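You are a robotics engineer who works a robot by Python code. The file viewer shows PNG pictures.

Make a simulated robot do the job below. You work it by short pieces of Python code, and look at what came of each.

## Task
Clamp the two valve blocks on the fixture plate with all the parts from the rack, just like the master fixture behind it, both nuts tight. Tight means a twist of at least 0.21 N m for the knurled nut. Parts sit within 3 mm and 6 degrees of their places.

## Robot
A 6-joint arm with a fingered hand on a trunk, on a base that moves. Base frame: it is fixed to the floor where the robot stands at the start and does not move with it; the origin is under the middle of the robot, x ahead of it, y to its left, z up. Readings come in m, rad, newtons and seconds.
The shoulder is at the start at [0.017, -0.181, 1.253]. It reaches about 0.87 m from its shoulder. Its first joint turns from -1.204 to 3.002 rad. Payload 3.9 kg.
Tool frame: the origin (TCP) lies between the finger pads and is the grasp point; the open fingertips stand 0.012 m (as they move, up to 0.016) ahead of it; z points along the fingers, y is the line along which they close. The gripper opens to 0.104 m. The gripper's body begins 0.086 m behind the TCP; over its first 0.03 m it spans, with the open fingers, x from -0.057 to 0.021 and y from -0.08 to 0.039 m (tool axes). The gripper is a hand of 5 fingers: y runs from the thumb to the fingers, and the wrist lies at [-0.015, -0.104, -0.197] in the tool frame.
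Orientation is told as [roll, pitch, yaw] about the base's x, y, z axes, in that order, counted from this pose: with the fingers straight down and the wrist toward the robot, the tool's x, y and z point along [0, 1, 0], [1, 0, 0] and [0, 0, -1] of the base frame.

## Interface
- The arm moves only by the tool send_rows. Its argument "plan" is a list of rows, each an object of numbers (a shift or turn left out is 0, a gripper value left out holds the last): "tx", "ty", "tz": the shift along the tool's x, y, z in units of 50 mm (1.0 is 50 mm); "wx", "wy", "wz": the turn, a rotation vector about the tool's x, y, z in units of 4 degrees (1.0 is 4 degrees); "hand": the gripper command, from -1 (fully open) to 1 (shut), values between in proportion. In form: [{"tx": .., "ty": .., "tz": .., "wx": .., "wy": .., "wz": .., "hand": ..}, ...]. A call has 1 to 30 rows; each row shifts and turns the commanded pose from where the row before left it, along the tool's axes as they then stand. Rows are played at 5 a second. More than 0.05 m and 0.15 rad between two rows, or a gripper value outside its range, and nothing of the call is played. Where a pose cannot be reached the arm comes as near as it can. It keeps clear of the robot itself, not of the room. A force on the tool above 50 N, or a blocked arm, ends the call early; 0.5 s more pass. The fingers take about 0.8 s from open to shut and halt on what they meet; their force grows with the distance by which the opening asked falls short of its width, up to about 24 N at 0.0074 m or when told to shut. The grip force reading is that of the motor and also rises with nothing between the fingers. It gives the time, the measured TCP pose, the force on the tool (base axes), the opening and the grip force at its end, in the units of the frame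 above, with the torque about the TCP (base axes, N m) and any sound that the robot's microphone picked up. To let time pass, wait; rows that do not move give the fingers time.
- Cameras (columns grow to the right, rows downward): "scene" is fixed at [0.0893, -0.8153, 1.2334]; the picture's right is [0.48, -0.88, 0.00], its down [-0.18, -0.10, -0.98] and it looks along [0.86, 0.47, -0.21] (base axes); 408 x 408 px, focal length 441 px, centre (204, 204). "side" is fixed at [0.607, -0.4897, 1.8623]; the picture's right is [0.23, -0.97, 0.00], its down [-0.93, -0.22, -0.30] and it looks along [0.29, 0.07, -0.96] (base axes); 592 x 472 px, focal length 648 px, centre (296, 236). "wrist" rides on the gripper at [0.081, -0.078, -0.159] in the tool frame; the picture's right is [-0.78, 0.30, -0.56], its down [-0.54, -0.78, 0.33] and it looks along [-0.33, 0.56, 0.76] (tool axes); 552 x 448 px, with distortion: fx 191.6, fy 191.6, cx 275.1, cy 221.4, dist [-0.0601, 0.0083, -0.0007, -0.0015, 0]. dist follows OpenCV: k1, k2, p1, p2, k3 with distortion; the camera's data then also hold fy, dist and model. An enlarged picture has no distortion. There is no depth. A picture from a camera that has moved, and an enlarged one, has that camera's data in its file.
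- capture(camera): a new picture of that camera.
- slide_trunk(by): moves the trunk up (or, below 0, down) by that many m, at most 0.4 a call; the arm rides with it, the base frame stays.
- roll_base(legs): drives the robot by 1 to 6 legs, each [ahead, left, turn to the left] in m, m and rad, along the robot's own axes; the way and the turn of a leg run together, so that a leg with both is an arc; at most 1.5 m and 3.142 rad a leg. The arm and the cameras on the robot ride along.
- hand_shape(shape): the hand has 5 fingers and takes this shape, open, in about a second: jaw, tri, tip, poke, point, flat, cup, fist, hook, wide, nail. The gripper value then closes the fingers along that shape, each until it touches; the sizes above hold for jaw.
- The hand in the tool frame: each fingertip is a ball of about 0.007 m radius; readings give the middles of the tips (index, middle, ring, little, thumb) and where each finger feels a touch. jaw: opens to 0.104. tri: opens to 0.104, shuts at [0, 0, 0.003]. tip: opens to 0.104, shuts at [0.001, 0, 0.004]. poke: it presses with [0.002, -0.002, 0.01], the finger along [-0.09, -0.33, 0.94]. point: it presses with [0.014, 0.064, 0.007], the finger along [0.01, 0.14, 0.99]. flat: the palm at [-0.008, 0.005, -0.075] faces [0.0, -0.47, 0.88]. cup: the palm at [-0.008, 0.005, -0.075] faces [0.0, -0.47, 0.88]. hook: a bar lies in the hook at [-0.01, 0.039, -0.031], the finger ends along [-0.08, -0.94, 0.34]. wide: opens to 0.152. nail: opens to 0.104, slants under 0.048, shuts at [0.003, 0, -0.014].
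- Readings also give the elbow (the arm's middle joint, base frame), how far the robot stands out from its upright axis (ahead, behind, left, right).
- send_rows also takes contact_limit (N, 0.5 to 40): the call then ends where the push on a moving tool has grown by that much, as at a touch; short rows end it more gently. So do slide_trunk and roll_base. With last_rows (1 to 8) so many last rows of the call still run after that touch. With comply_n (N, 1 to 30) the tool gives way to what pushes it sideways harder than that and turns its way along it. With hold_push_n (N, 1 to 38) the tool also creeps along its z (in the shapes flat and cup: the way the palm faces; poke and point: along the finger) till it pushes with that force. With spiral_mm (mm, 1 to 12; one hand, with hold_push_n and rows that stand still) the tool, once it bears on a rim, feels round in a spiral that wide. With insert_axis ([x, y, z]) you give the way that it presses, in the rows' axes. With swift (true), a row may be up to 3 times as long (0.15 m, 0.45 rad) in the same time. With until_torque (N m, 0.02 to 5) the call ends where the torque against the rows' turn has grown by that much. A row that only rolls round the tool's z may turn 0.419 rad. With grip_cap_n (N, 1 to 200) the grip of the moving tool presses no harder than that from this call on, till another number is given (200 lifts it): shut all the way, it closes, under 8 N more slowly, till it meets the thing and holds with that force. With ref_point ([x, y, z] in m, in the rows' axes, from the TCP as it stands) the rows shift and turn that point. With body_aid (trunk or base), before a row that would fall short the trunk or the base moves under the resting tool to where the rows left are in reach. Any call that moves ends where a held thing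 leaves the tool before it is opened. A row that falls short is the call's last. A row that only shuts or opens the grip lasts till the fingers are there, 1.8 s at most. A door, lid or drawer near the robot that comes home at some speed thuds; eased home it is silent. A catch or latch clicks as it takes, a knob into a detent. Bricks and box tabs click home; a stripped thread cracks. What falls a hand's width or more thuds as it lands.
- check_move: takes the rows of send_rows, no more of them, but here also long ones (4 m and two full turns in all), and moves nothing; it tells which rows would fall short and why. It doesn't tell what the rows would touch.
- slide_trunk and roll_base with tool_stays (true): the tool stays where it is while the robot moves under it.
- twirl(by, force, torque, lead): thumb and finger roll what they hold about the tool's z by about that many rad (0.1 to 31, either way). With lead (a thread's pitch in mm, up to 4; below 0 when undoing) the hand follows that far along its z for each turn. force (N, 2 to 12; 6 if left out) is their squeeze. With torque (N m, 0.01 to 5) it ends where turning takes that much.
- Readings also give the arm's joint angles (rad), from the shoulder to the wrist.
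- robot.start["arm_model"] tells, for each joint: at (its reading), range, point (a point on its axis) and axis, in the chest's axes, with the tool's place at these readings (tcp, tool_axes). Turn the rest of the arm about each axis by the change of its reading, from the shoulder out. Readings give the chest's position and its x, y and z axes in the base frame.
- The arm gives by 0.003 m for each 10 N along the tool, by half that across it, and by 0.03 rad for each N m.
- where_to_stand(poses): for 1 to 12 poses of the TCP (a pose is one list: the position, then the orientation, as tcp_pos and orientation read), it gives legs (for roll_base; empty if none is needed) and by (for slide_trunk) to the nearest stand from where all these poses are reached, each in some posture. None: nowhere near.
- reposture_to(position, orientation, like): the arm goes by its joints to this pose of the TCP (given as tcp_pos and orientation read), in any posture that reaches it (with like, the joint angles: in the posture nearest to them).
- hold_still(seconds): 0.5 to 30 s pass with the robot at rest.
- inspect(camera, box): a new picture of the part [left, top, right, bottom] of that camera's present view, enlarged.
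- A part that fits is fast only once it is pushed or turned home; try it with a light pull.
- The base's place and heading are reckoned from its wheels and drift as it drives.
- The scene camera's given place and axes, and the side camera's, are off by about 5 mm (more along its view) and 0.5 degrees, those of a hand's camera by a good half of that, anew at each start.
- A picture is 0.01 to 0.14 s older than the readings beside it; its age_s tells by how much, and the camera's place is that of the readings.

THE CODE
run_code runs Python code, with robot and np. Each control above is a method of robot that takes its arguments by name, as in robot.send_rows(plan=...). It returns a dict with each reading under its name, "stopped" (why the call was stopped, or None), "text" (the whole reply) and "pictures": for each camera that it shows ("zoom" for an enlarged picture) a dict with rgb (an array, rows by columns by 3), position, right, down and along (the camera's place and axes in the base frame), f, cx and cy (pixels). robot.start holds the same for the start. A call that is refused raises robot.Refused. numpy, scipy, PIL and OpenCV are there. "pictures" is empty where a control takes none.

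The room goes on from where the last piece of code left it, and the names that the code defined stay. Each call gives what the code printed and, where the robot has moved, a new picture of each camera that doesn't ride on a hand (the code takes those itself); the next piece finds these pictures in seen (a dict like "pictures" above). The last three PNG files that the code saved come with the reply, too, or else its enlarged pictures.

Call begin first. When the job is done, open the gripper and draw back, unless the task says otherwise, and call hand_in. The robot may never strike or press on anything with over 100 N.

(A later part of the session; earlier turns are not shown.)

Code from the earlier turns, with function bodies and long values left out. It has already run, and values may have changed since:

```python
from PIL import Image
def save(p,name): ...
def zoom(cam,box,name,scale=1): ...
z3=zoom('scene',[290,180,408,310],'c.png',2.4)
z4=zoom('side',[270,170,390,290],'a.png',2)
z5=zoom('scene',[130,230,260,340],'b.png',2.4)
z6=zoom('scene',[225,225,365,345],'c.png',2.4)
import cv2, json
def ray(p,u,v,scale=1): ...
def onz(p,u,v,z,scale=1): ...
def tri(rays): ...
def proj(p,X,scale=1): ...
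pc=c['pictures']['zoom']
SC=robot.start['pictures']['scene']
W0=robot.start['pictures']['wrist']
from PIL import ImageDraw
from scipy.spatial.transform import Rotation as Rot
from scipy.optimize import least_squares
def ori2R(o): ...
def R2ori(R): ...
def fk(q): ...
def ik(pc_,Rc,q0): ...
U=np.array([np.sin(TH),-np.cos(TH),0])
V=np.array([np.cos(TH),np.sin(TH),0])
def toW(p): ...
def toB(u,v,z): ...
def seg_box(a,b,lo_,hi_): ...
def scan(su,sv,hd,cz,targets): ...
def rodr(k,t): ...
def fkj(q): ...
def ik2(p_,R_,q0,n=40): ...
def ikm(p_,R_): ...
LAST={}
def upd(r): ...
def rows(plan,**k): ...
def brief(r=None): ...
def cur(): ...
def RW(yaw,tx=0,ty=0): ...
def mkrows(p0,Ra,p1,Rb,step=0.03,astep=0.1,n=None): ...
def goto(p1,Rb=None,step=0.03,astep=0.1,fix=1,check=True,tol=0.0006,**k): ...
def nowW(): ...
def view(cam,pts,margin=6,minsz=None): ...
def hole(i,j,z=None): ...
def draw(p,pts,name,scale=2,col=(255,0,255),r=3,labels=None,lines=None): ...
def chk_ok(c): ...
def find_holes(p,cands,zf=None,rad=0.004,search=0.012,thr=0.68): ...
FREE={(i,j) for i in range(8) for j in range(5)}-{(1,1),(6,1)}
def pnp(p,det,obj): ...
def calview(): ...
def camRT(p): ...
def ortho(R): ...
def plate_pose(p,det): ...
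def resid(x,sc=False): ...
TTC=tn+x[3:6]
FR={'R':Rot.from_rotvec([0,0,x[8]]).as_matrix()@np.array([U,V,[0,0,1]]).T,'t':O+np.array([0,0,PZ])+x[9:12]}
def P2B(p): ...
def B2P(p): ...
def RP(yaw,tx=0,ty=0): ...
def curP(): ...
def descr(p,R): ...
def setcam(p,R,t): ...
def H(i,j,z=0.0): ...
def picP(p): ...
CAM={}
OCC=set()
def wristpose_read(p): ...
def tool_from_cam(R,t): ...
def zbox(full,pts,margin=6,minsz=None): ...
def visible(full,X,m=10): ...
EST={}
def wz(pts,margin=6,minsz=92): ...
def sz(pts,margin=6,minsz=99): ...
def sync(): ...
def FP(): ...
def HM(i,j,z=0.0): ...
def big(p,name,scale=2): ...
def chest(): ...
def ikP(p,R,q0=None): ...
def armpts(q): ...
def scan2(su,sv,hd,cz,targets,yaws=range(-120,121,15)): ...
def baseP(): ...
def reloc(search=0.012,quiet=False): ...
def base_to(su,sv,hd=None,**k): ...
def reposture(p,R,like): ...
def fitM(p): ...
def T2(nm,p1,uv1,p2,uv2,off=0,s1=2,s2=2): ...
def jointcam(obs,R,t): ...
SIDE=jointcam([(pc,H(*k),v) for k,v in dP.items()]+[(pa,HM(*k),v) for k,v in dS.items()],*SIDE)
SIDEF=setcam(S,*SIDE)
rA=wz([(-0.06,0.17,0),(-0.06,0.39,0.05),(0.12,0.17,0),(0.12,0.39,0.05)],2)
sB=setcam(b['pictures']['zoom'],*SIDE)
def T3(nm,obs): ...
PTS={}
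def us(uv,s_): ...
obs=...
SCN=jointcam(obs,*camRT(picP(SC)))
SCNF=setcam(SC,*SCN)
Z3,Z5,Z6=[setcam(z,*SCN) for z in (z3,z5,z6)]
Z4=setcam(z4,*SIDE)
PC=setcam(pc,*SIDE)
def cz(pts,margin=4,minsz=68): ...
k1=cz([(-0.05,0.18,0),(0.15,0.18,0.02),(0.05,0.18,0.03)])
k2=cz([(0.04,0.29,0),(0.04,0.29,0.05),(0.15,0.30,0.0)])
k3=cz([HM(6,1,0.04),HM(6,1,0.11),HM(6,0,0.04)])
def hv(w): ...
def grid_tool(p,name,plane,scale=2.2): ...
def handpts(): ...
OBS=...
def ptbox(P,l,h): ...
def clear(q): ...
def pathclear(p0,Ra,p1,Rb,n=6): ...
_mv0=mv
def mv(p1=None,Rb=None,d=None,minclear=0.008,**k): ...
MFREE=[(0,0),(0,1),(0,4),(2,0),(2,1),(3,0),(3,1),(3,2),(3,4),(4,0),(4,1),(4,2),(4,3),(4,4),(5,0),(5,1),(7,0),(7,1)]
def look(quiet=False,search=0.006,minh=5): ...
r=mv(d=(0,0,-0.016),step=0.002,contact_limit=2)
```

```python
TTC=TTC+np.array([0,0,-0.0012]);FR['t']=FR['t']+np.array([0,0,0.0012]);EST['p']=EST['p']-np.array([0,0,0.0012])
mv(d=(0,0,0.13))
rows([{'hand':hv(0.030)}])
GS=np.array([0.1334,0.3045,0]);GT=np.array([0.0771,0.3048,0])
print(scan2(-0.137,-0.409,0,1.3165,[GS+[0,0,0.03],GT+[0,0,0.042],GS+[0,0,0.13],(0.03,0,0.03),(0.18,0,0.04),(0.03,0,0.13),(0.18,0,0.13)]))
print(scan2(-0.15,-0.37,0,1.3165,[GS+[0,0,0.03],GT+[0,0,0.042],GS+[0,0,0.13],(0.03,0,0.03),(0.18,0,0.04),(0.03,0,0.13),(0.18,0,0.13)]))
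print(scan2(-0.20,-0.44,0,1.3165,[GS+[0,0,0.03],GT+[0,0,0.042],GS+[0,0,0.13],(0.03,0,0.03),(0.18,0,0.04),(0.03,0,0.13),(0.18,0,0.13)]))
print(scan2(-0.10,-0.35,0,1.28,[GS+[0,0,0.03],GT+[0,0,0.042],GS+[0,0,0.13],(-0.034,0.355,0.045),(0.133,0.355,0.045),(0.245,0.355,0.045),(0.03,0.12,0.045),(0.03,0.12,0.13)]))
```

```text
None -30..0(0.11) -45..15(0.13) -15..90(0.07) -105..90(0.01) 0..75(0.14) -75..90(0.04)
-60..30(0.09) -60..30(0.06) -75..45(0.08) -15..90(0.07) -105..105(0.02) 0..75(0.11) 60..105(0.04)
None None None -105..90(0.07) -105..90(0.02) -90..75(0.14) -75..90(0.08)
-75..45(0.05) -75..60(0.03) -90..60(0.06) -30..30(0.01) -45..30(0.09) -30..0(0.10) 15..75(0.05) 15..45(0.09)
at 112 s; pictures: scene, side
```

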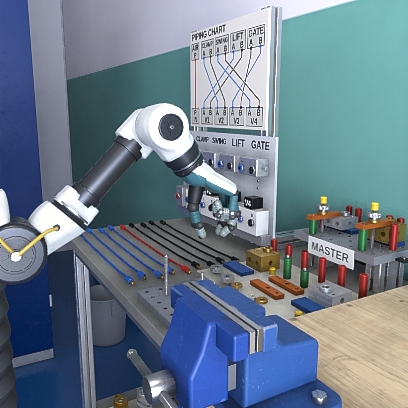

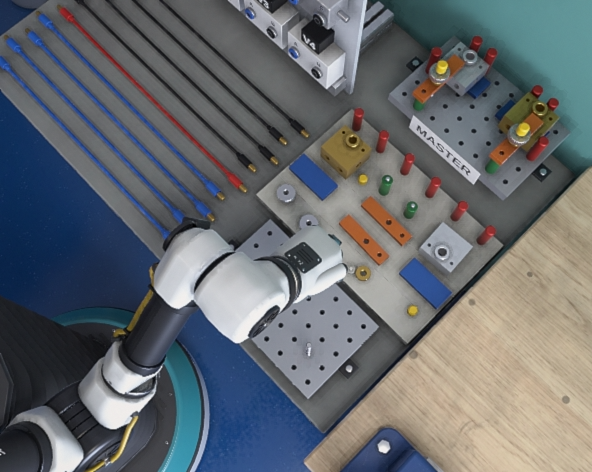

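```python
FZ=-FR['t'][2]
FRs=dict(FR)
# start-of-run frame (no base drift)
R_=np.array([U,V,[0,0,1]]).T
def oldP(X): return R_.T@(X-np.array([0.798-0.004,-0.306-0.002,0]))
for nm,uv in dict(leftfoot=(355,380),rightfoot=(513,668),benchfoot=(528,712)).items(): print(nm,oldP(onz(W0,*uv,0.0,2.5)))
for z in (0.1,0.2,0.3):
    print(z,[oldP(onz(W0,*uv,z,2.5)).round(3) for uv in [(362,345),(525,655)]],'base edge',[np.linalg.norm(onz(W0,*uv,z,2.5)[:2]).round(3) for uv in [(230,845),(130,715)]])
f=robot.capture(camera='wrist')['pictures']['wrist'];big(f,'a.png');print(baseP())
```

```text
leftfoot [-0.5979  0.0028  0.    ]
rightfoot [0.2393 0.0049 0.    ]
benchfoot [ 0.3506 -0.0159  0.    ]
0.1 [array([-0.622,  0.026,  0.1  ]), array([0.226, 0.013, 0.1  ])] base edge [np.float64(0.29), np.float64(0.295)]
0.2 [array([-0.546, -0.008,  0.2  ]), array([ 0.227, -0.02 ,  0.2  ])] base edge [np.float64(0.306), np.float64(0.302)]
0.3 [array([-0.47 , -0.042,  0.3  ]), array([ 0.227, -0.053,  0.3  ])] base edge [np.float64(0.323), np.float64(0.312)]
(np.float64(-0.13770052451319184), np.float64(-0.40926881295662265), np.float64(0.15316194328984492))
at 112 s; pictures: a.png
```

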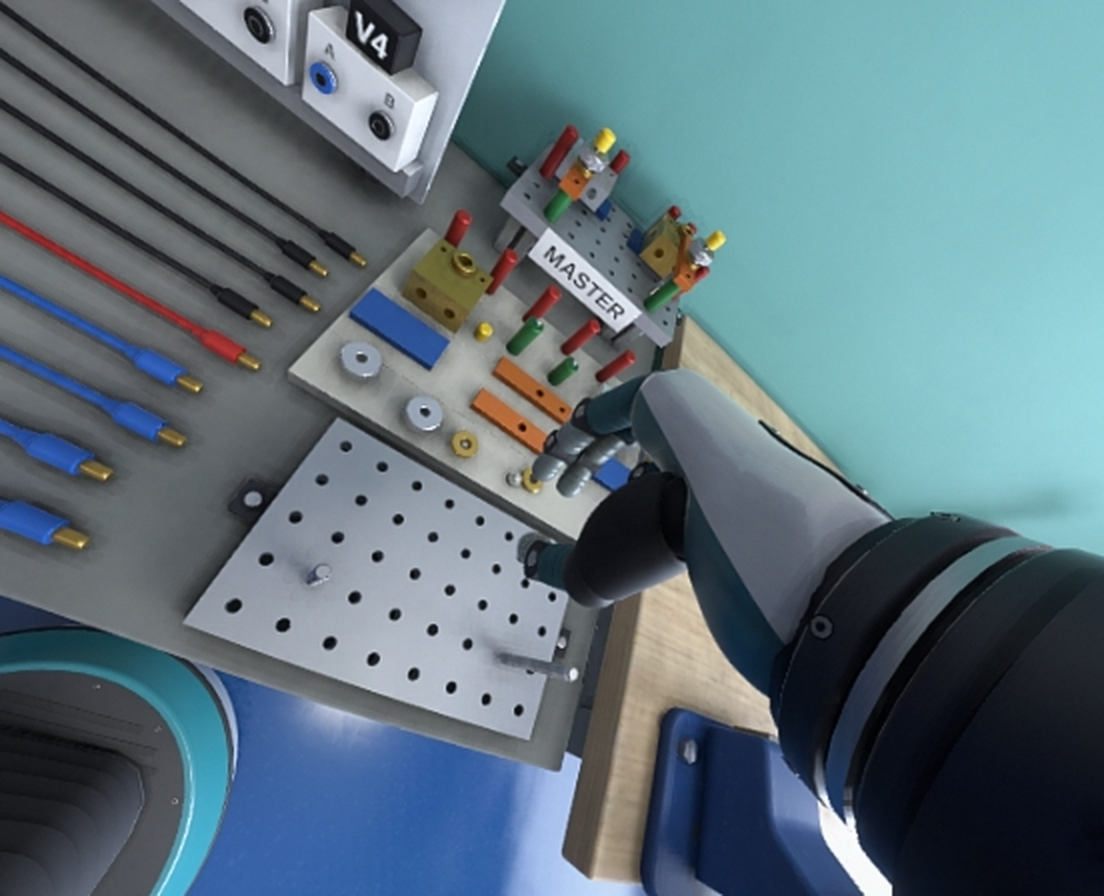

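```python
mv((0.12,0.16,0.14),RP(-10))
base_to(-0.13,-0.36,0);reloc()
mv(GS+[0,0,0.10],RP(-35));look()
mv(GS+[0,0,0.058]);look()
mv(GS+[0,0,0.031],step=0.008,contact_limit=3);look()
def circ(c,r,n=32,ax=None):
    a=np.linspace(0,2*np.pi,n+1)
    if ax is None: e1,e2=np.array([1.,0,0]),np.array([0,1.,0])
    else:
        ax=np.array(ax)/np.linalg.norm(ax);e1=np.cross([0,1,0],ax);e1/=np.linalg.norm(e1);e2=np.cross(ax,e1)
    return np.array(c)+r*(np.cos(a)[:,None]*e1+np.sin(a)[:,None]*e2)
def tips(): return [EST['p']+EST['R']@np.array(t) for t in LAST['fingertips']]
def two(pts,lines=None,marks=(),names=('a.png','b.png')):
    w=wz(pts,8);draw(w,list(marks),names[0],2,lines=lines)
    s_=cz(pts);draw(s_,list(marks),names[1],2.2,lines=lines);return w,s_
w,s_=two([GS+[0,0,-0.01],GS+[0,0,0.06]],[circ(GS+[0,0,0.034],0.009),circ(GS+[0,0,-0.002],0.009)],tips())
```

```text
base [-0.131 -0.359 -0.248] p=[127.4 209.5 139.3] yaw=-9.6 tilt=(0.0,0.2)
reloc 29 shift [ 0.7 -1.2 -0.1] dyaw 0.01 p=[127.3 210.5 140.0] yaw=-9.7 tilt=(-0.1,0.0)
look True 22 sig 0.03 p=[132.9 304.5 99.7] yaw=-34.8 tilt=(0.2,-0.1) vs read [-0.7  0.7 -0.4]
look True 18 sig 0.02 p=[134.0 304.8 56.8] yaw=-34.8 tilt=(0.2,-0.1) vs read [ 0.1  0.3 -0. ]
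look True 15 sig 0.03 p=[133.0 304.2 31.7] yaw=-34.8 tilt=(0.2,-0.2) vs read [0.9 0.  1.1]
at 118 s; pictures: scene, side, a.png, b.png
```

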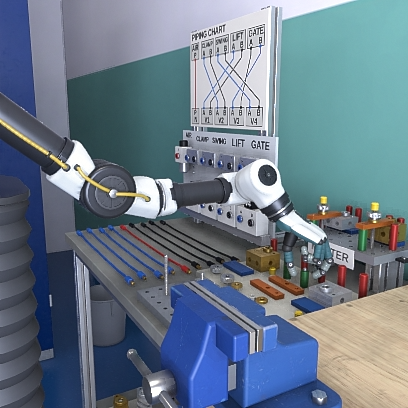

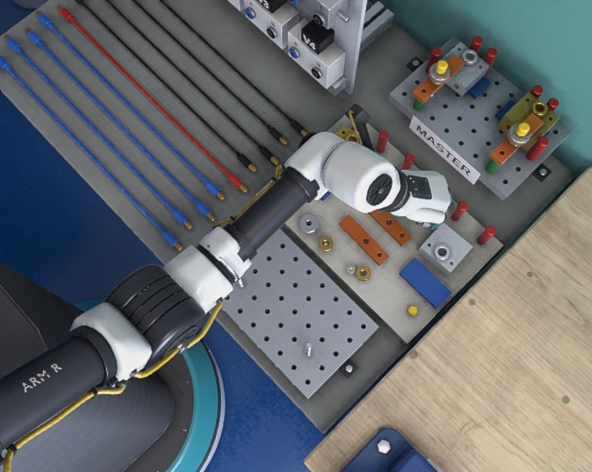

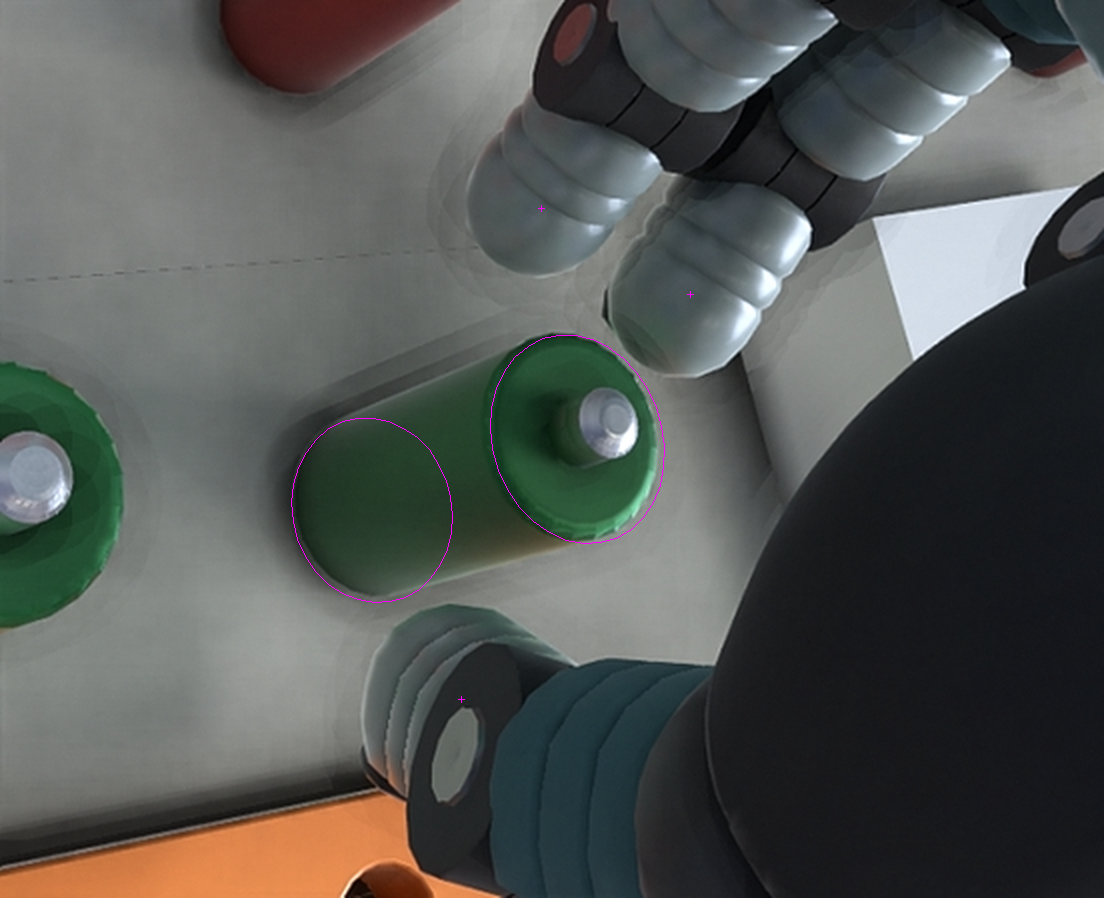

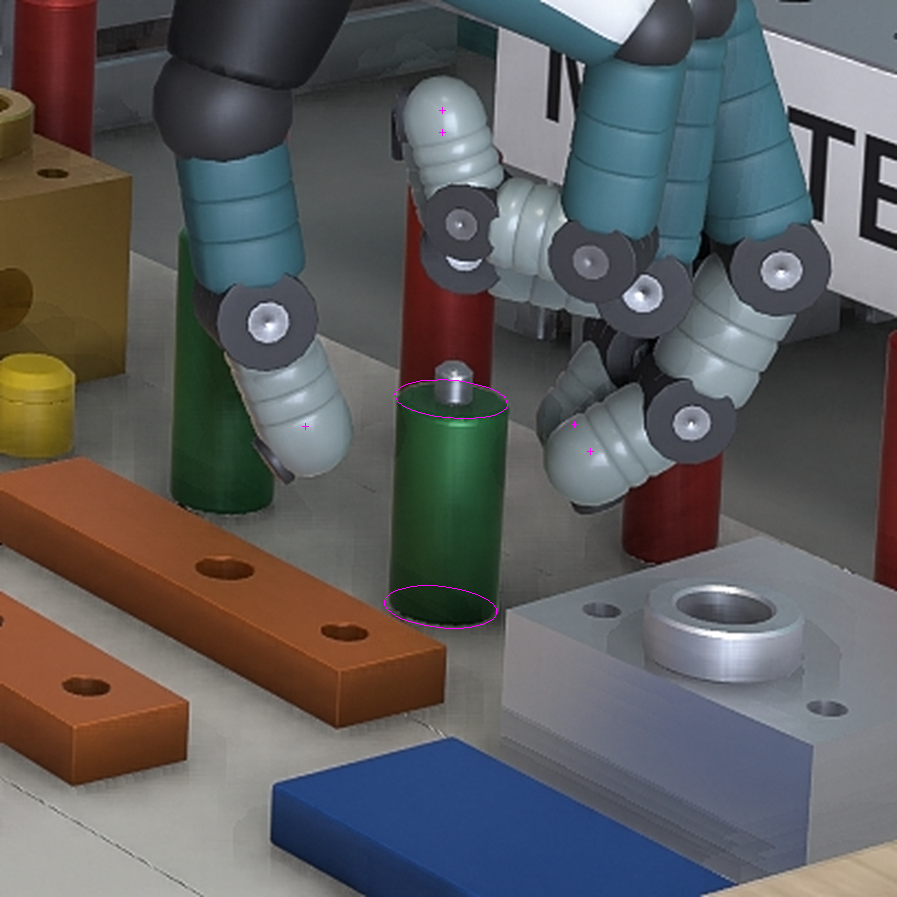

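```python
def st():
    print('open %.1f grip %.1f'%(LAST['opening']*1000,LAST['grasp_force']),'F',FP(),'M',(FR['R'].T@np.array(LAST['moment'])).round(2),'tips',(np.array(LAST['fingertips'])[[0,1,4]]*1000).round(1).tolist(),'touch',LAST.get('touch'),LAST.get('sound',''))
mv(d=(0,0,-0.002))
r=rows([{'hand':1.0}],grip_cap_n=15);st()
r=mv(d=(0,0,0.006),step=0.002,pad=2);st()
r=mv(d=(0,0,0.034),step=0.006,pad=2);st();look()
c0=EST['p']
w,s_=two([c0+[0,0,-0.055],c0+[0,0,0.02]],None,tips())
```

```text
open 11.5 grip 15.2 F [ 0.1 -0.1  0.2] M [-0.03  0.04  0.02] tips [[9.0, 12.9, 4.1], [-8.8, 12.1, 4.0], [-0.3, -13.0, 3.2]] touch [[0.0061, 0.0077, 0.004], [-0.006, 0.0072, 0.0026], None, None, [0.0003, -0.0088, 0.0027]] 
open 9.9 grip 10.4 F [-0.2 -0.1 -0.3] M [0.   0.   0.03] tips [[8.5, 12.1, 3.8], [-8.5, 10.8, 3.9], [-0.3, -13.0, 3.2]] touch [[0.0058, 0.0068, 0.0038], [-0.0067, 0.0065, 0.0036], None, None, [-0.0003, -0.0077, 0.0037]] 
open 10.0 grip 10.4 F [-0.2 -0.4 -0.6] M [-0.03 -0.02  0.02] tips [[8.5, 12.1, 3.8], [-8.5, 10.8, 3.9], [-0.3, -13.0, 3.2]] touch [[0.0065, 0.0077, 0.0046], [-0.0055, 0.0064, 0.0031], None, None, [-0.0004, -0.0083, 0.0033]] 
look True 19 sig 0.02 p=[133.3 304.2 70.8] yaw=-34.7 tilt=(0.1,-0.1) vs read [-1.1 -0.3  0.4]
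at 123 s; pictures: scene, side, a.png, b.png
```

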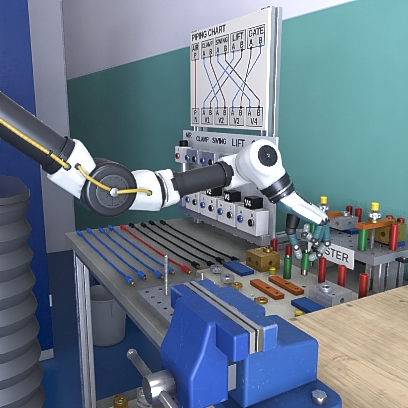

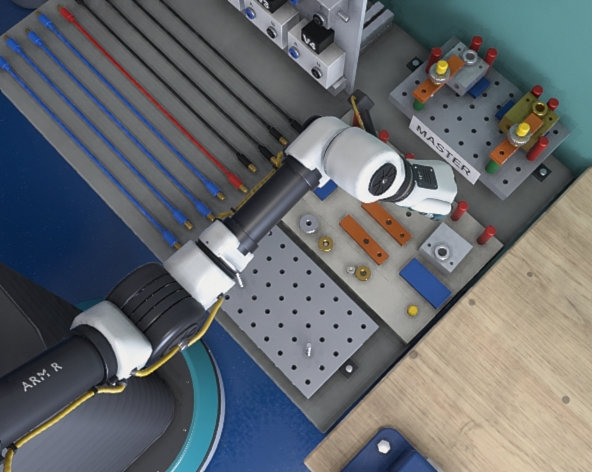

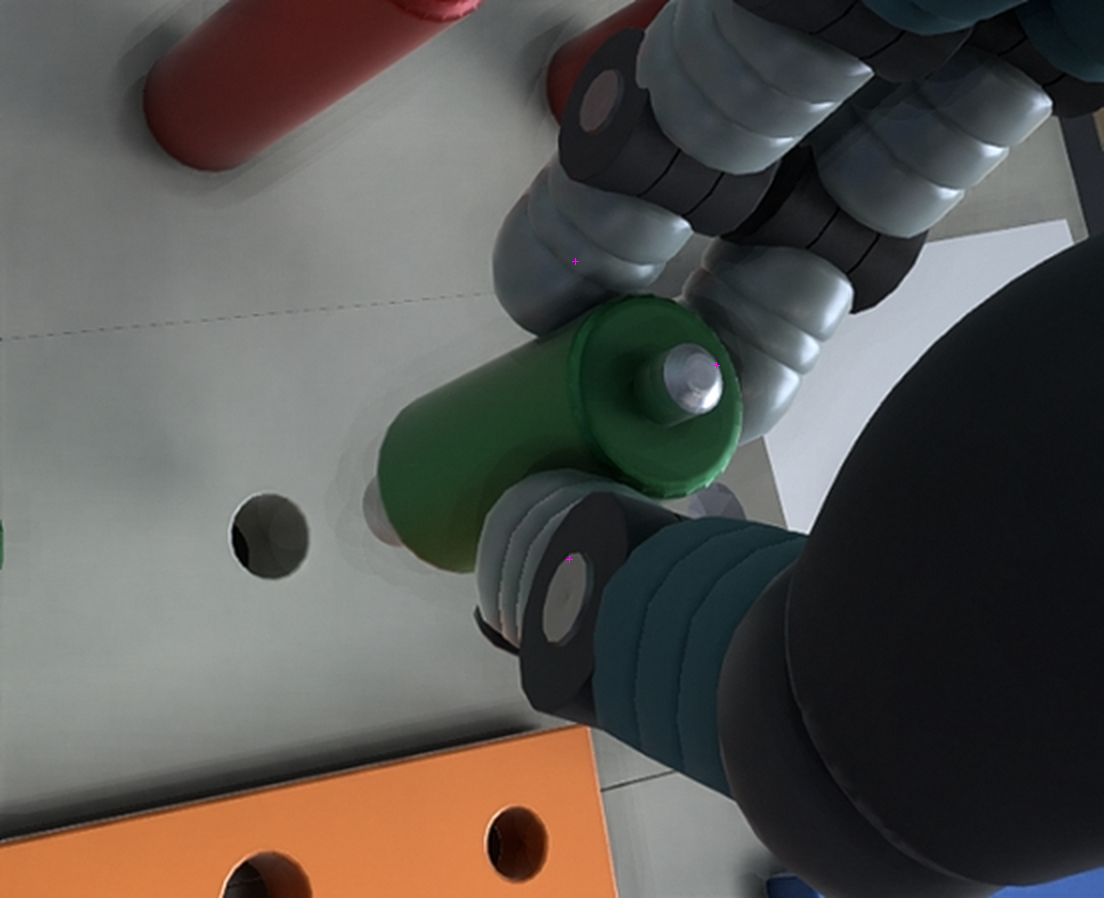

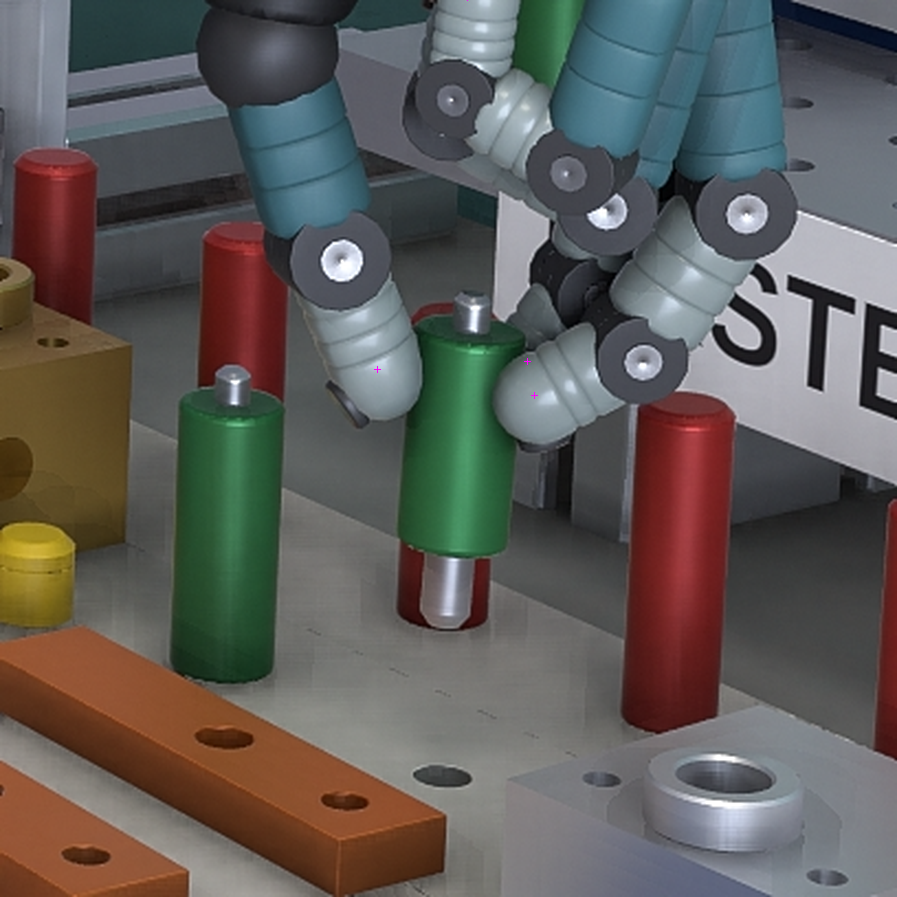

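```python
from scipy.ndimage import map_coordinates, gaussian_filter
def score(p,col):
    a=gaussian_filter(p['rgb'].astype(float),(0.7,0.7,0));R,Gc,B=a[...,0],a[...,1],a[...,2];s_=R+Gc+B+25
    if col=='green': return (Gc-np.maximum(R*0.6+B*0.4,B*0.9+R*0.1))/s_/0.12
    if col=='red': return (R-Gc-np.maximum(Gc-B,0)*2.5)/s_/0.25
    if col=='blue': return (B-R)/s_/0.28
    if col=='orange': return (R-B)/s_/0.30
    if col=='yellow': return (np.minimum(R,Gc*1.15)-B)/s_/0.27
def edgepts(p,sc,Vx,rng):
    uv=proj(p,Vx).astype(np.float32);h=cv2.convexHull(uv)[:,0,:].astype(float);c=h.mean(0);P=[];N=[]
    seg=np.roll(h,-1,0)-h;L=np.linalg.norm(seg,axis=1);cum=np.r_[0,np.cumsum(L)]
    for s_ in np.arange(0,cum[-1],max(2.0,cum[-1]/160)):
        i=np.searchsorted(cum,s_,'right')-1
        if L[i]<1e-6: continue
        pt=h[i]+seg[i]*(s_-cum[i])/L[i];n=np.array([seg[i][1],-seg[i][0]])/L[i]
        if n@(pt-c)<0:n=-n
        P.append(pt);N.append(n)
    P,N=np.array(P),np.array(N);ts=np.arange(-rng-4,rng+4.01,0.5)
    xy=P[:,None,:]+ts[None,:,None]*N[:,None,:]
    prof=map_coordinates(sc,[xy[...,1],xy[...,0]],order=1,cval=np.nan);oP=[];oN=[]
    for k in range(len(P)):
        f=prof[k];cr=np.where((f[:-1]>0.5)&(f[1:]<=0.5))[0];cr=cr[(cr>=8)&(cr<len(ts)-9)]
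        cr=[i for i in cr if np.nanmin(f[i-7:i-2])>0.55 and np.nanmax(f[i+4:i+9])<0.45]
        if not len(cr): continue
        i=min(cr,key=lambda i:abs(ts[i]));mid=(f[i-6:i-3].mean()+f[i+5:i+8].mean())/2
        js=[j for j in range(i-5,i+6) if f[j]>mid>=f[j+1]]
        if not js: continue
        j=min(js,key=lambda j:abs(j-i));t=ts[j]+0.5*(f[j]-mid)/(f[j]-f[j+1])
        oP.append(P[k]+t*N[k]);oN.append(N[k])
    return np.array(oP).reshape(-1,2),np.array(oN).reshape(-1,2)
def fitconvex(pics,col,verts,x0,sig,rngs=(16,10,5,3,2.5),show=None,wts=None):
    x=np.array(x0,float);x0=x.copy();sig=np.array(sig,float);scs=[score(p,col) for p in pics];wts=wts or [1]*len(pics)
    for rng in rngs:
        Vx=verts(x);E=[edgepts(p,sc,Vx,rng) for p,sc in zip(pics,scs)]
        def res(x):
            Vx=verts(x);out=[]
            for p,(P,N),w_ in zip(pics,E,wts):
                if len(P): out.append(w_*((P*N).sum(1)-(N@proj(p,Vx).T).max(1)))
            return np.concatenate(out) if out else np.zeros(0)
        fs=max(0.4,rng/6)
        def f(y):
            r_=res(x0+y*sig);return np.r_[np.sign(r_)*fs*np.sqrt(np.log1p((r_/fs)**2)),y*0.7]
        s_=least_squares(f,(x-x0)/sig,diff_step=None);x=x0+s_.x*sig
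    r_=res(x);info=([len(e[0]) for e in E],round(float(np.median(np.abs(r_))),2) if len(r_) else None,round(float(np.median(r_)),2) if len(r_) else None)
    if show:
        ims=[]
        for p,(P,N) in zip(pics,E):
            sc_=1.6*448/p['rgb'].shape[0];im=Image.fromarray(p['rgb']).resize((int(p['rgb'].shape[1]*sc_),int(448*1.6)),Image.LANCZOS);d=ImageDraw.Draw(im)
            h=cv2.convexHull(proj(p,verts(x),sc_).astype(np.float32))[:,0,:];d.line([tuple(a) for a in np.r_[h,h[:1]]],fill=(255,0,255))
            for a in (P+0.5)*sc_-0.5: d.point(tuple(a),fill=(255,255,0))
            ims.append(im)
        o=Image.new('RGB',(sum(i.width for i in ims),ims[0].height));xx=0
        for i in ims: o.paste(i,(xx,0));xx+=i.width
        o.save(show)
    return x,info
def lathe(prof,n=40):
    a=np.linspace(0,2*np.pi,n,endpoint=False);return np.concatenate([np.c_[r*np.cos(a),r*np.sin(a),np.full(n,z)] for r,z in prof])/1000
def cyl(r,h,cb=0.6,ct=0.8): return lathe([(r-cb,0),(r,cb),(r,h-ct),(r-ct,h)])
def posed(M,zref=0.0):
    def f(x):
        R=Rot.from_rotvec([x[3],x[4],0]).as_matrix()
        if len(x)>5: R=R@Rot.from_rotvec([0,0,x[5]]).as_matrix()
        return (M-[0,0,zref])@R.T+x[:3]
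    return f
def axis_of(x): return Rot.from_rotvec([x[3],x[4],0]).apply([0,0,1.])
MGS,MGT,MRED=cyl(9,36),cyl(9,48),cyl(8,55.5,0.6,1.5)
x0=np.r_[EST['p']+[0,0,-0.0035],0,0]
for pics in ([w],[s_],[w,s_]):
    x,info=fitconvex(pics,'green',posed(MGS,0.028),x0,[0.002,0.002,0.003,0.06,0.06],show='a.png');print((x[:3]*1000).round(2),np.degrees(x[3:]).round(2),info)
x,info=fitconvex([s_],'green',posed(MGT,0.0),np.r_[GT+[0,0,-0.002],0,0],[0.001,0.001,0.001,0.02,0.02]);print((x[:3]*1000).round(2),np.degrees(x[3:]).round(2),info)
```

```text
[136.45 305.54  63.34] [-2.6   1.57] ([103], 0.32, -0.11)
[133.69 304.58  66.84] [-0.01 -0.02] ([102], 0.67, -0.6)
[133.55 305.02  66.87] [-1.88 -1.  ] ([93, 103], 0.54, -0.32)
[ 76.55 305.67  -2.31] [0.09 0.1 ] ([150], 0.98, -0.98)
at 123 s; pictures: a.png
```

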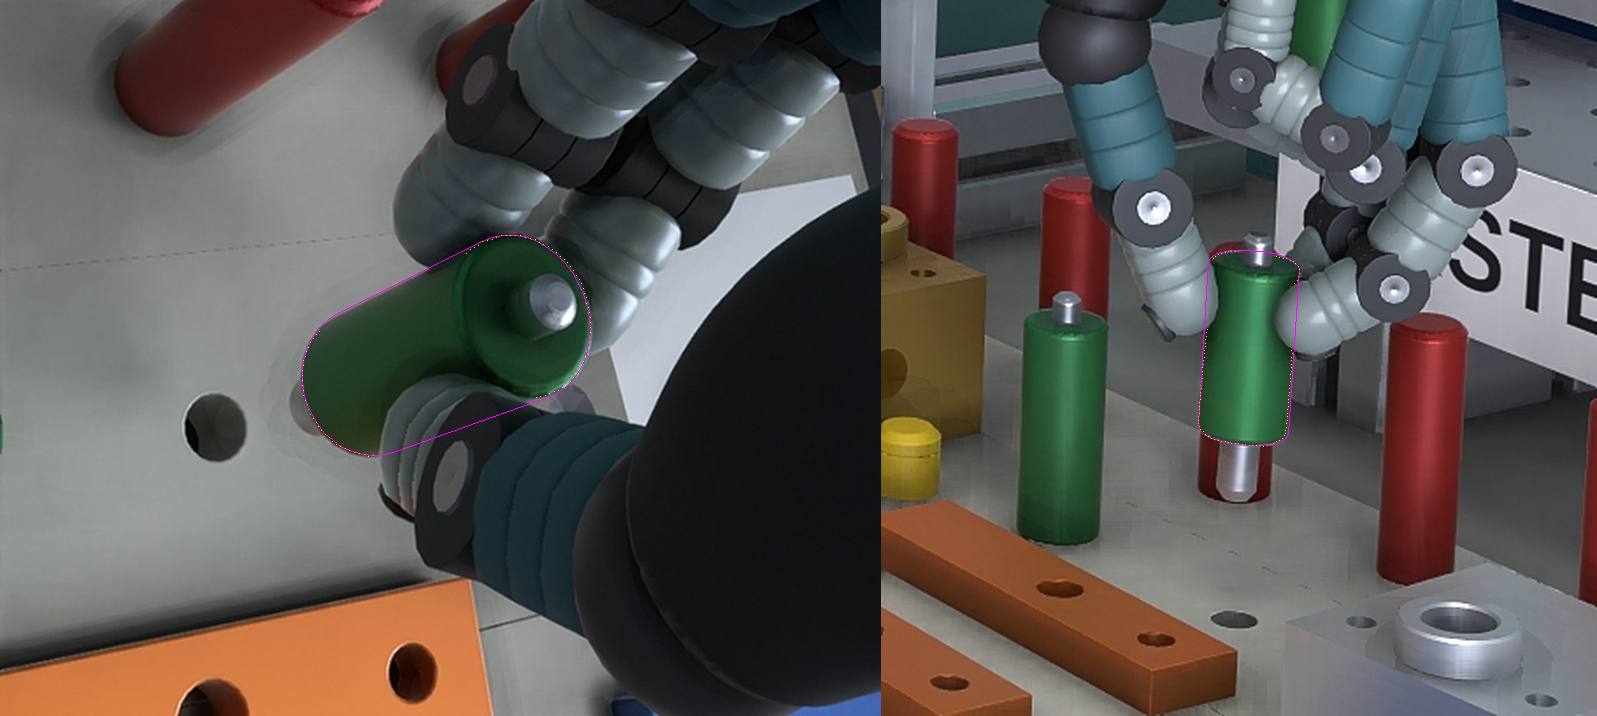

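```python
def edgepts(p,sc,Vx,rng):
    uv=proj(p,Vx);hi_=cv2.convexHull(uv.astype(np.float32),returnPoints=False)[:,0];h=uv[hi_];c=h.mean(0);P=[];N=[];I=[]
    seg=np.roll(h,-1,0)-h;L=np.linalg.norm(seg,axis=1);cum=np.r_[0,np.cumsum(L)]
    for s_ in np.arange(0.01,cum[-1],max(2.0,cum[-1]/200)):
        i=np.searchsorted(cum,s_,'right')-1
        if L[i]<1e-6: continue
        t=(s_-cum[i])/L[i];pt=h[i]+seg[i]*t;n=np.array([seg[i][1],-seg[i][0]])/L[i]
        if n@(pt-c)<0:n=-n
        P.append(pt);N.append(n);I.append((hi_[i],hi_[(i+1)%len(hi_)],t))
    P,N,I=np.array(P),np.array(N),np.array(I);ts=np.arange(-rng-4,rng+4.51,0.5)
    xy=P[:,None,:]+ts[None,:,None]*N[:,None,:]
    prof=map_coordinates(sc,[xy[...,1],xy[...,0]],order=1,cval=np.nan);oP=[];ok=[]
    for k in range(len(P)):
        f=prof[k];cr=np.where((f[:-1]>0.5)&(f[1:]<=0.5))[0];cr=cr[(cr>=8)&(cr<len(ts)-9)]
        cr=[i for i in cr if np.min(f[i-7:i-2])>0.55 and np.max(f[i+4:i+9])<0.45]
        if not len(cr): continue
        i=min(cr,key=lambda i:abs(ts[i]));mid=(f[i-6:i-3].mean()+f[i+5:i+8].mean())/2
        js=[j for j in range(i-5,i+6) if f[j]>mid>=f[j+1]]
        if not js: continue
        j=min(js,key=lambda j:abs(j-i));t=ts[j]+0.5*(f[j]-mid)/(f[j]-f[j+1])
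        oP.append(P[k]+t*N[k]);ok.append(k)
    return np.array(oP).reshape(-1,2),N[ok],I[ok]
def fitconvex(pics,col,verts,x0,sig,rngs=(16,10,5,3,2.5),show=None,wts=None,bsig=0.15):
    x=np.array(x0,float);x0=x.copy();sig=np.array(sig,float);scs=[score(p,col) for p in pics];wts=wts or [1]*len(pics);n=len(x);bias=np.zeros(len(pics))
    for rng in rngs:
        Vx=verts(x);E=[edgepts(p,sc,Vx,rng) for p,sc in zip(pics,scs)]
        def res(x,bias):
            Vx=verts(x);out=[np.zeros(0)]
            for p,(P,N,I),w_,b_ in zip(pics,E,wts,bias):
                if len(P):
                    uv=proj(p,Vx);m=uv[I[:,0].astype(int)]*(1-I[:,2:3])+uv[I[:,1].astype(int)]*I[:,2:3]
                    out.append(w_*(((P-m)*N).sum(1)-b_))
            return np.concatenate(out)
        fs=max(0.5,rng/6)
        def f(y):
            r_=res(x0+y[:n]*sig,y[n:]*bsig*6);return np.r_[np.sign(r_)*fs*np.sqrt(np.log1p((r_/fs)**2)),y*0.7]
        s_=least_squares(f,np.r_[(x-x0)/sig,bias/bsig/6],method='lm');x=x0+s_.x[:n]*sig;bias=s_.x[n:]*bsig*6
    r_=res(x,bias);info=([len(e[0]) for e in E],round(float(np.median(np.abs(r_))),2) if len(r_) else None,bias.round(2))
    if show:
        ims=[]
        for p,(P,N,I) in zip(pics,E):
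            sc_=1.3*448/p['rgb'].shape[0];im=Image.fromarray(p['rgb']).resize((int(p['rgb'].shape[1]*sc_),int(448*1.3)),Image.LANCZOS);d=ImageDraw.Draw(im)
            h=cv2.convexHull(proj(p,verts(x),sc_).astype(np.float32))[:,0,:];d.line([tuple(a) for a in np.r_[h,h[:1]]],fill=(255,0,255))
            for a in (P+0.5)*sc_-0.5: d.point(tuple(a),fill=(255,255,0))
            ims.append(im)
        o=Image.new('RGB',(sum(i.width for i in ims),ims[0].height));xx=0
        for i in ims: o.paste(i,(xx,0));xx+=i.width
        o.save(show)
    return x,info
for pics in ([w],[s_],[w,s_]):
    x,info=fitconvex(pics,'green',posed(MGS,0.028),x0,[0.002,0.002,0.003,0.06,0.06],show='a.png');print((x[:3]*1000).round(2),np.degrees(x[3:]).round(2),info)
xg=x
x,info=fitconvex([s_],'green',posed(MGT,0.0),np.r_[GT+[0,0,-0.002],0,0],[0.001,0.001,0.001,0.02,0.02]);print((x[:3]*1000).round(2),np.degrees(x[3:]).round(2),info)
ax=axis_of(xg);base_=xg[:3]-0.028*ax
draw(s_,[],'b.png',2.2,lines=[circ(base_,0.004,ax=ax),circ(base_-0.012*ax,0.004,ax=ax),circ(base_-0.014*ax,0.002,ax=ax),circ(GS+[0,0,-0.002],0.004),circ(GS+[0,0,-0.002],0.0045)])
draw(w,[],'c.png',2,lines=[circ(base_-0.012*ax,0.004,ax=ax),circ(base_-0.014*ax,0.002,ax=ax),circ(GS+[0,0,-0.002],0.004),circ(GS+[0,0,-0.002],0.0045),circ(base_+0.042*ax,0.0015,ax=ax)])
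```

```text
[133.96 305.16  66.86] [-2.57  0.83] ([117], 0.24, array([-1.2]))
[134.81 304.22  67.14] [-1.61  0.88] ([106], 0.16, array([-0.8]))
[134.01 305.17  66.72] [-2.49  0.66] ([116, 105], 0.25, array([-1.02, -0.79]))
[ 77.79 304.79  -2.1 ] [-0.39 -0.67] ([163], 0.14, array([-1.09]))
at 123 s; pictures: a.png, b.png, c.png
```

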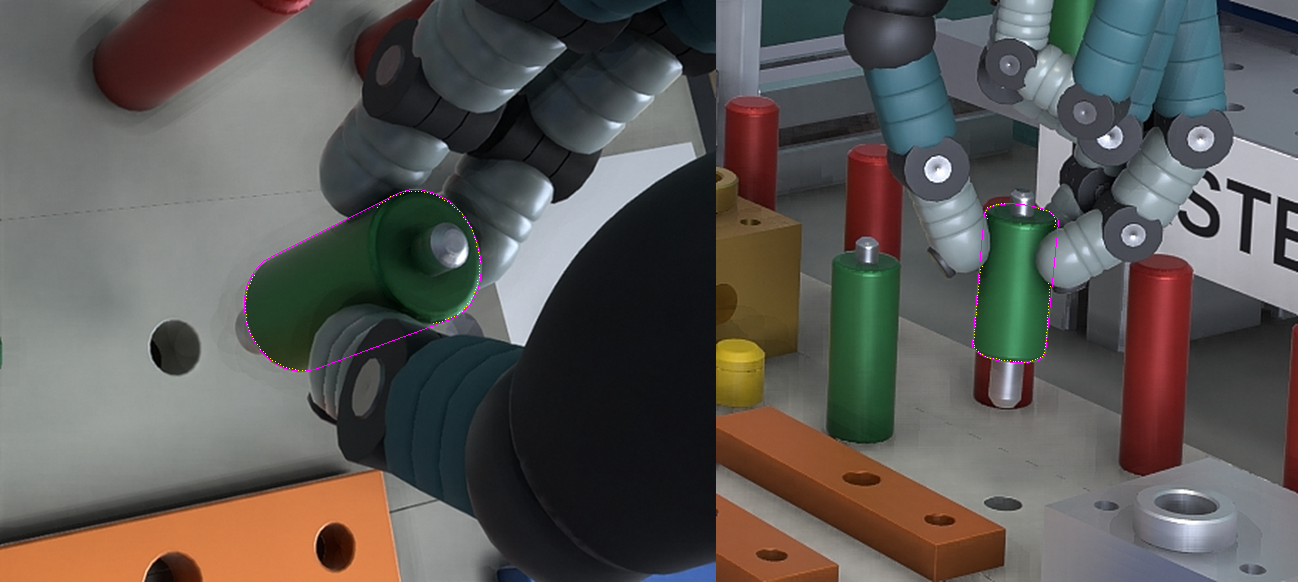

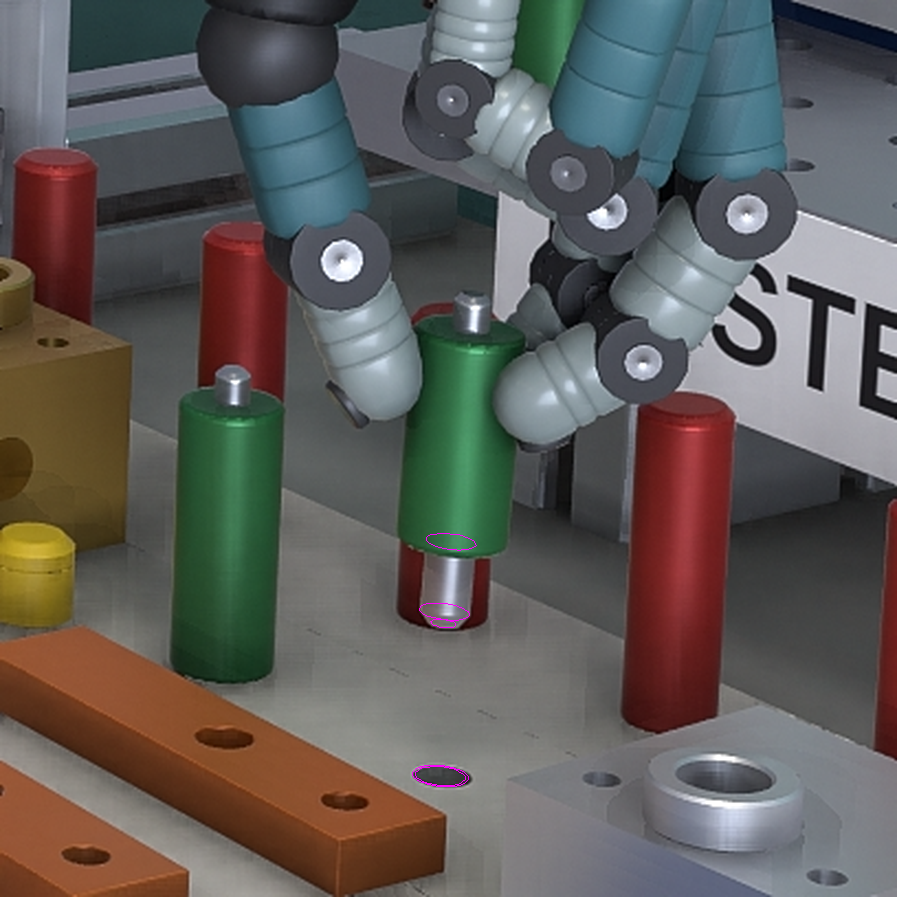

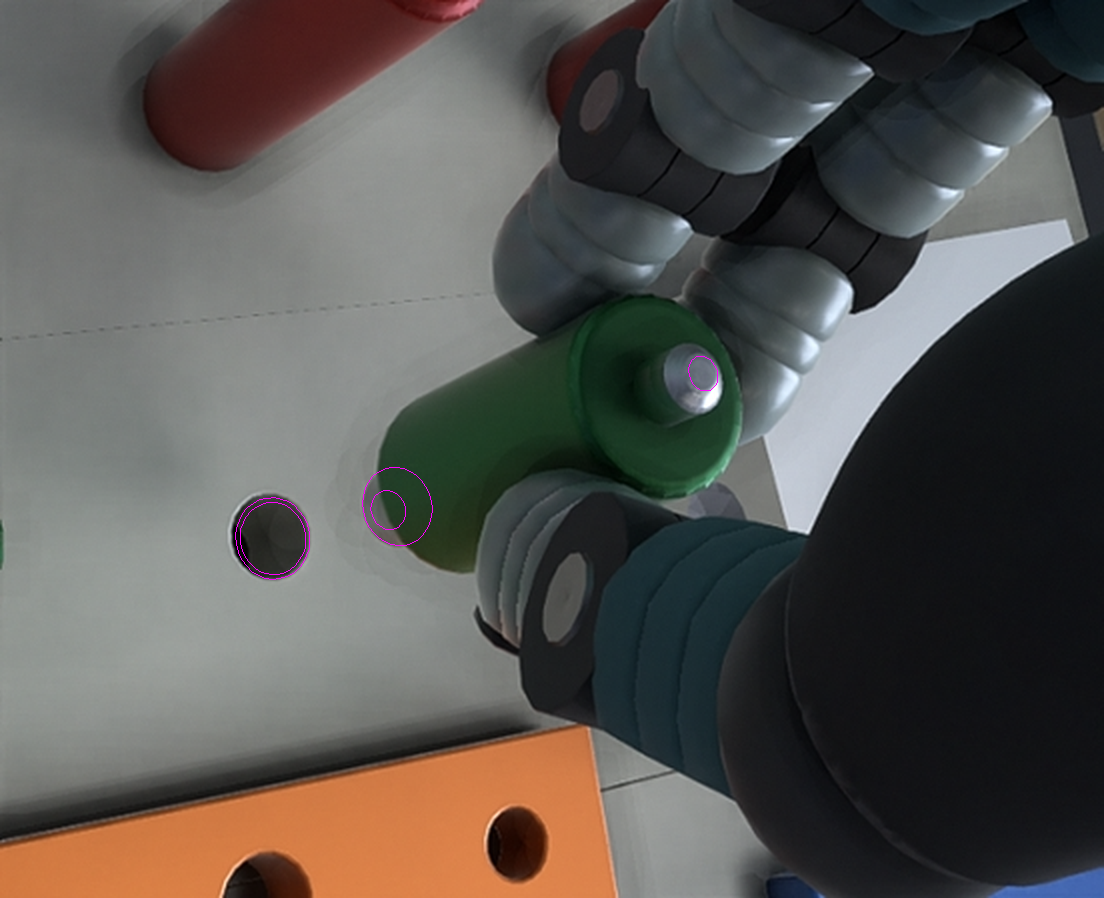

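```python
HELD={}
def hold_from_fit(x,zref):
    ax=axis_of(x);b_=x[:3]-zref*ax
    HELD.update(b=EST['R'].T@(b_-EST['p']),ax=EST['R'].T@ax)
def held_now(): return EST['p']+EST['R']@HELD['b'],EST['R']@HELD['ax']
def upright(yaw):
    R=RP(yaw);a=R@HELD['ax'];c=np.cross(a,[0,0,1.]);s_=np.linalg.norm(c)
    return (Rot.from_rotvec(c/s_*np.arctan2(s_,a[2])).as_matrix() if s_>1e-9 else np.eye(3))@R
def held_to(b_,yaw,**k):
    R=upright(yaw);return mv(np.array(b_)-R@HELD['b'],R,**k)
def refit(scene=False,show='a.png',sig=(0.001,0.001,0.001,0.04,0.04),rngs=(12,6,3,2.5)):
    b_,ax=held_now();zr=HELD['zref'];pts=[b_-0.02*ax,b_+(HELD['h']+0.012)*ax]
    pics=[wz(pts,8)]+([cz(pts)] if scene else [])
    rv=np.cross([0,0,1.],ax);x,info=fitconvex(pics,HELD['col'],posed(HELD['M'],zr),np.r_[b_+zr*ax,rv[:2]],sig,rngs=rngs,show=show)
    hold_from_fit(x,zr);b2,a2=held_now();print('held base',(b2*1000).round(2),'lean',np.degrees(a2[:2]).round(2),'in tool',(HELD['b']*1000).round(1),info)
    return pics
HELD.update(col='green',M=MGS,h=0.036,zref=0.028);hold_from_fit(xg,0.028)
def travel(tu,tv,z=0.165,yaw=0,x=0.51,y=0.31):
    "bring the hand over (tu,tv) by arm and base"
    if EST['p'][2]<z-0.002: mv((EST['p'][0],EST['p'][1],z))
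    su,sv=tu-y,min(tv-x,-0.357);bu,bv,h=baseP()
    if np.hypot(su-bu,sv-bv)>0.03:
        mv((bu+min(y,0.33),bv+0.52,z),RP(np.clip(yaw,-40,40)))
        base_to(su,sv,0);reloc(quiet=True)
    mv((tu,tv,z),RP(yaw))
travel(0.03,0.0,0.16,-80);look()
held_to(H(1,0,0.035),-80);look();refit()
held_to(H(1,0,0.018),-80);look();refit()
```

```text
base [-0.281 -0.509  0.09 ] p=[31.8 10.1 158.1] yaw=-40.3 tilt=(-0.1,-0.1)
look True 37 sig 0.11 p=[29.5 0.0 160.0] yaw=-80.0 tilt=(0.1,-0.1) vs read [ 0.7 -0.8  0.7]
look True 35 sig 0.06 p=[29.4 -0.6 66.2] yaw=-80.0 tilt=(-2.4,0.8) vs read [ 1.2 -0.1  0. ]
held base [31.08 -0.24 34.1 ] lean [-0.32 -1.01] in tool [-0.4  0.4 32.1] ([99], 0.32, array([-1.1]))
look True 32 sig 0.06 p=[27.8 0.5 50.3] yaw=-80.0 tilt=(-1.7,0.1) vs read [ 0.2  0.1 -0.2]
held base [27.69 -0.73 18.07] lean [3.23 1.53] in tool [-1.3 -1.3 32.2] ([96], 0.44, array([-1.1]))
at 132 s; pictures: scene, side, a.png
```

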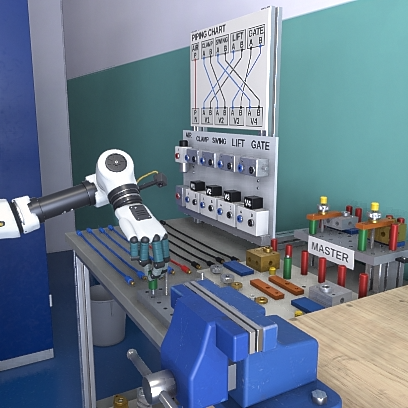

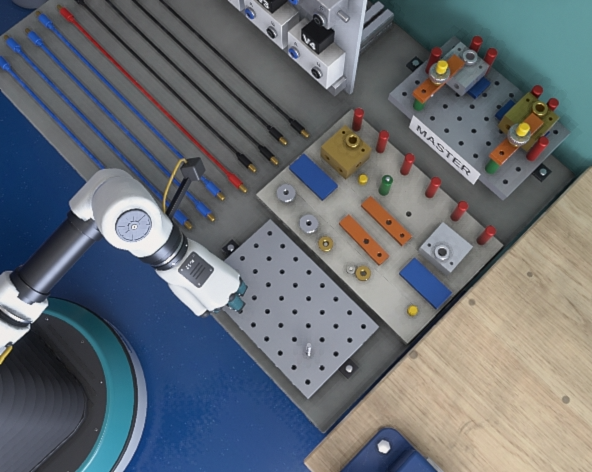

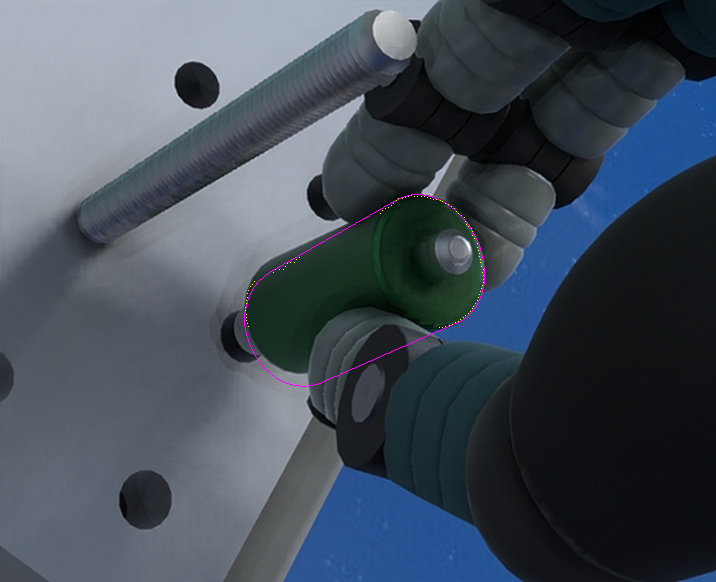

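```python
def edgepts(p,sc,Vx,rng):
    if '_lg' not in p: p['_lg']=np.sqrt(gaussian_filter(p['rgb'].astype(float),(0.6,0.6,0))+8)
    lg=p['_lg']
    uv=proj(p,Vx);hi_=cv2.convexHull(uv.astype(np.float32),returnPoints=False)[:,0];h=uv[hi_];c=h.mean(0);P=[];N=[];I=[]
    seg=np.roll(h,-1,0)-h;L=np.linalg.norm(seg,axis=1);cum=np.r_[0,np.cumsum(L)]
    for s_ in np.arange(0.01,cum[-1],max(2.0,cum[-1]/200)):
        i=np.searchsorted(cum,s_,'right')-1
        if L[i]<1e-6: continue
        t=(s_-cum[i])/L[i];pt=h[i]+seg[i]*t;n=np.array([seg[i][1],-seg[i][0]])/L[i]
        if n@(pt-c)<0:n=-n
        P.append(pt);N.append(n);I.append((hi_[i],hi_[(i+1)%len(hi_)],t))
    P,N,I=np.array(P),np.array(N),np.array(I);ts=np.arange(-rng-12,rng+5.01,0.5);T_=np.c_[-N[:,1],N[:,0]]
    def samp(img):
        o=0
        for k in (-1,0,1):
            xy=P[:,None,:]+ts[None,:,None]*N[:,None,:]+k*T_[:,None,:]
            o=o+map_coordinates(img,[xy[...,1],xy[...,0]],order=1,cval=np.nan)
        return o/3
    S_=samp(sc);C=np.stack([samp(lg[...,k]) for k in range(3)],-1)
    Gd=np.zeros_like(S_);Gd[:,2:-2]=np.linalg.norm(C[:,4:]-C[:,:-4],axis=2);oP=[];ok=[]
    for k in range(len(P)):
        g=Gd[k];f=S_[k]
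        if np.isnan(g).any(): continue
        ii=[i for i in range(24,len(ts)-9) if g[i]>0.55 and g[i]>=g[i-1] and g[i]>g[i+1]]
        ii=[i for i in ii if f[i-22:i-2].max()>0.5 and f[i-10:i-3].mean()>f[i+4:i+9].mean()+0.12 and f[i+5:i+9].mean()<0.38 and f[i-22:i-3].min()>-0.1]
        if not ii: continue
        i=max(ii,key=lambda i:g[i]*np.exp(-0.5*(ts[i]/(rng*0.8))**2))
        t=ts[i]+0.25*(g[i-1]-g[i+1])/(g[i-1]-2*g[i]+g[i+1]-1e-9)
        oP.append(P[k]+t*N[k]);ok.append(k)
    return np.array(oP).reshape(-1,2),N[ok],I[ok]
x,info=fitconvex([w,s_],'green',posed(MGS,0.028),xg,[0.002,0.002,0.003,0.06,0.06],show='b.png');print((x[:3]*1000).round(2),np.degrees(x[3:]).round(2),info)
HELD.update(b=np.array([-0.0001,-0.0004,0.0321]),ax=RP(-34.7,0.1,-0.1).T@axis_of(xg))
print(descr(EST['p'],EST['R']))
pics=refit(scene=False,show='c.png');pics=refit(scene=True)
```

```text
[134.04 305.14  66.72] [-2.57  0.69] ([159, 120], 0.23, array([-0.33, -0.6 ]))
p=[27.8 0.5 50.3] yaw=-80.0 tilt=(-1.7,0.1)
held base [29.14  0.54 18.49] lean [-0.1 -0.1] in tool [-0.3  0.4 31.8] ([150], 0.17, array([-0.28]))
held base [29.15  0.61 18.45] lean [ 0.15 -0.31] in tool [-0.2  0.4 31.9] ([147, 99], 0.47, array([-0.45, -0.61]))
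at 132 s; pictures: b.png, c.png, a.png
```

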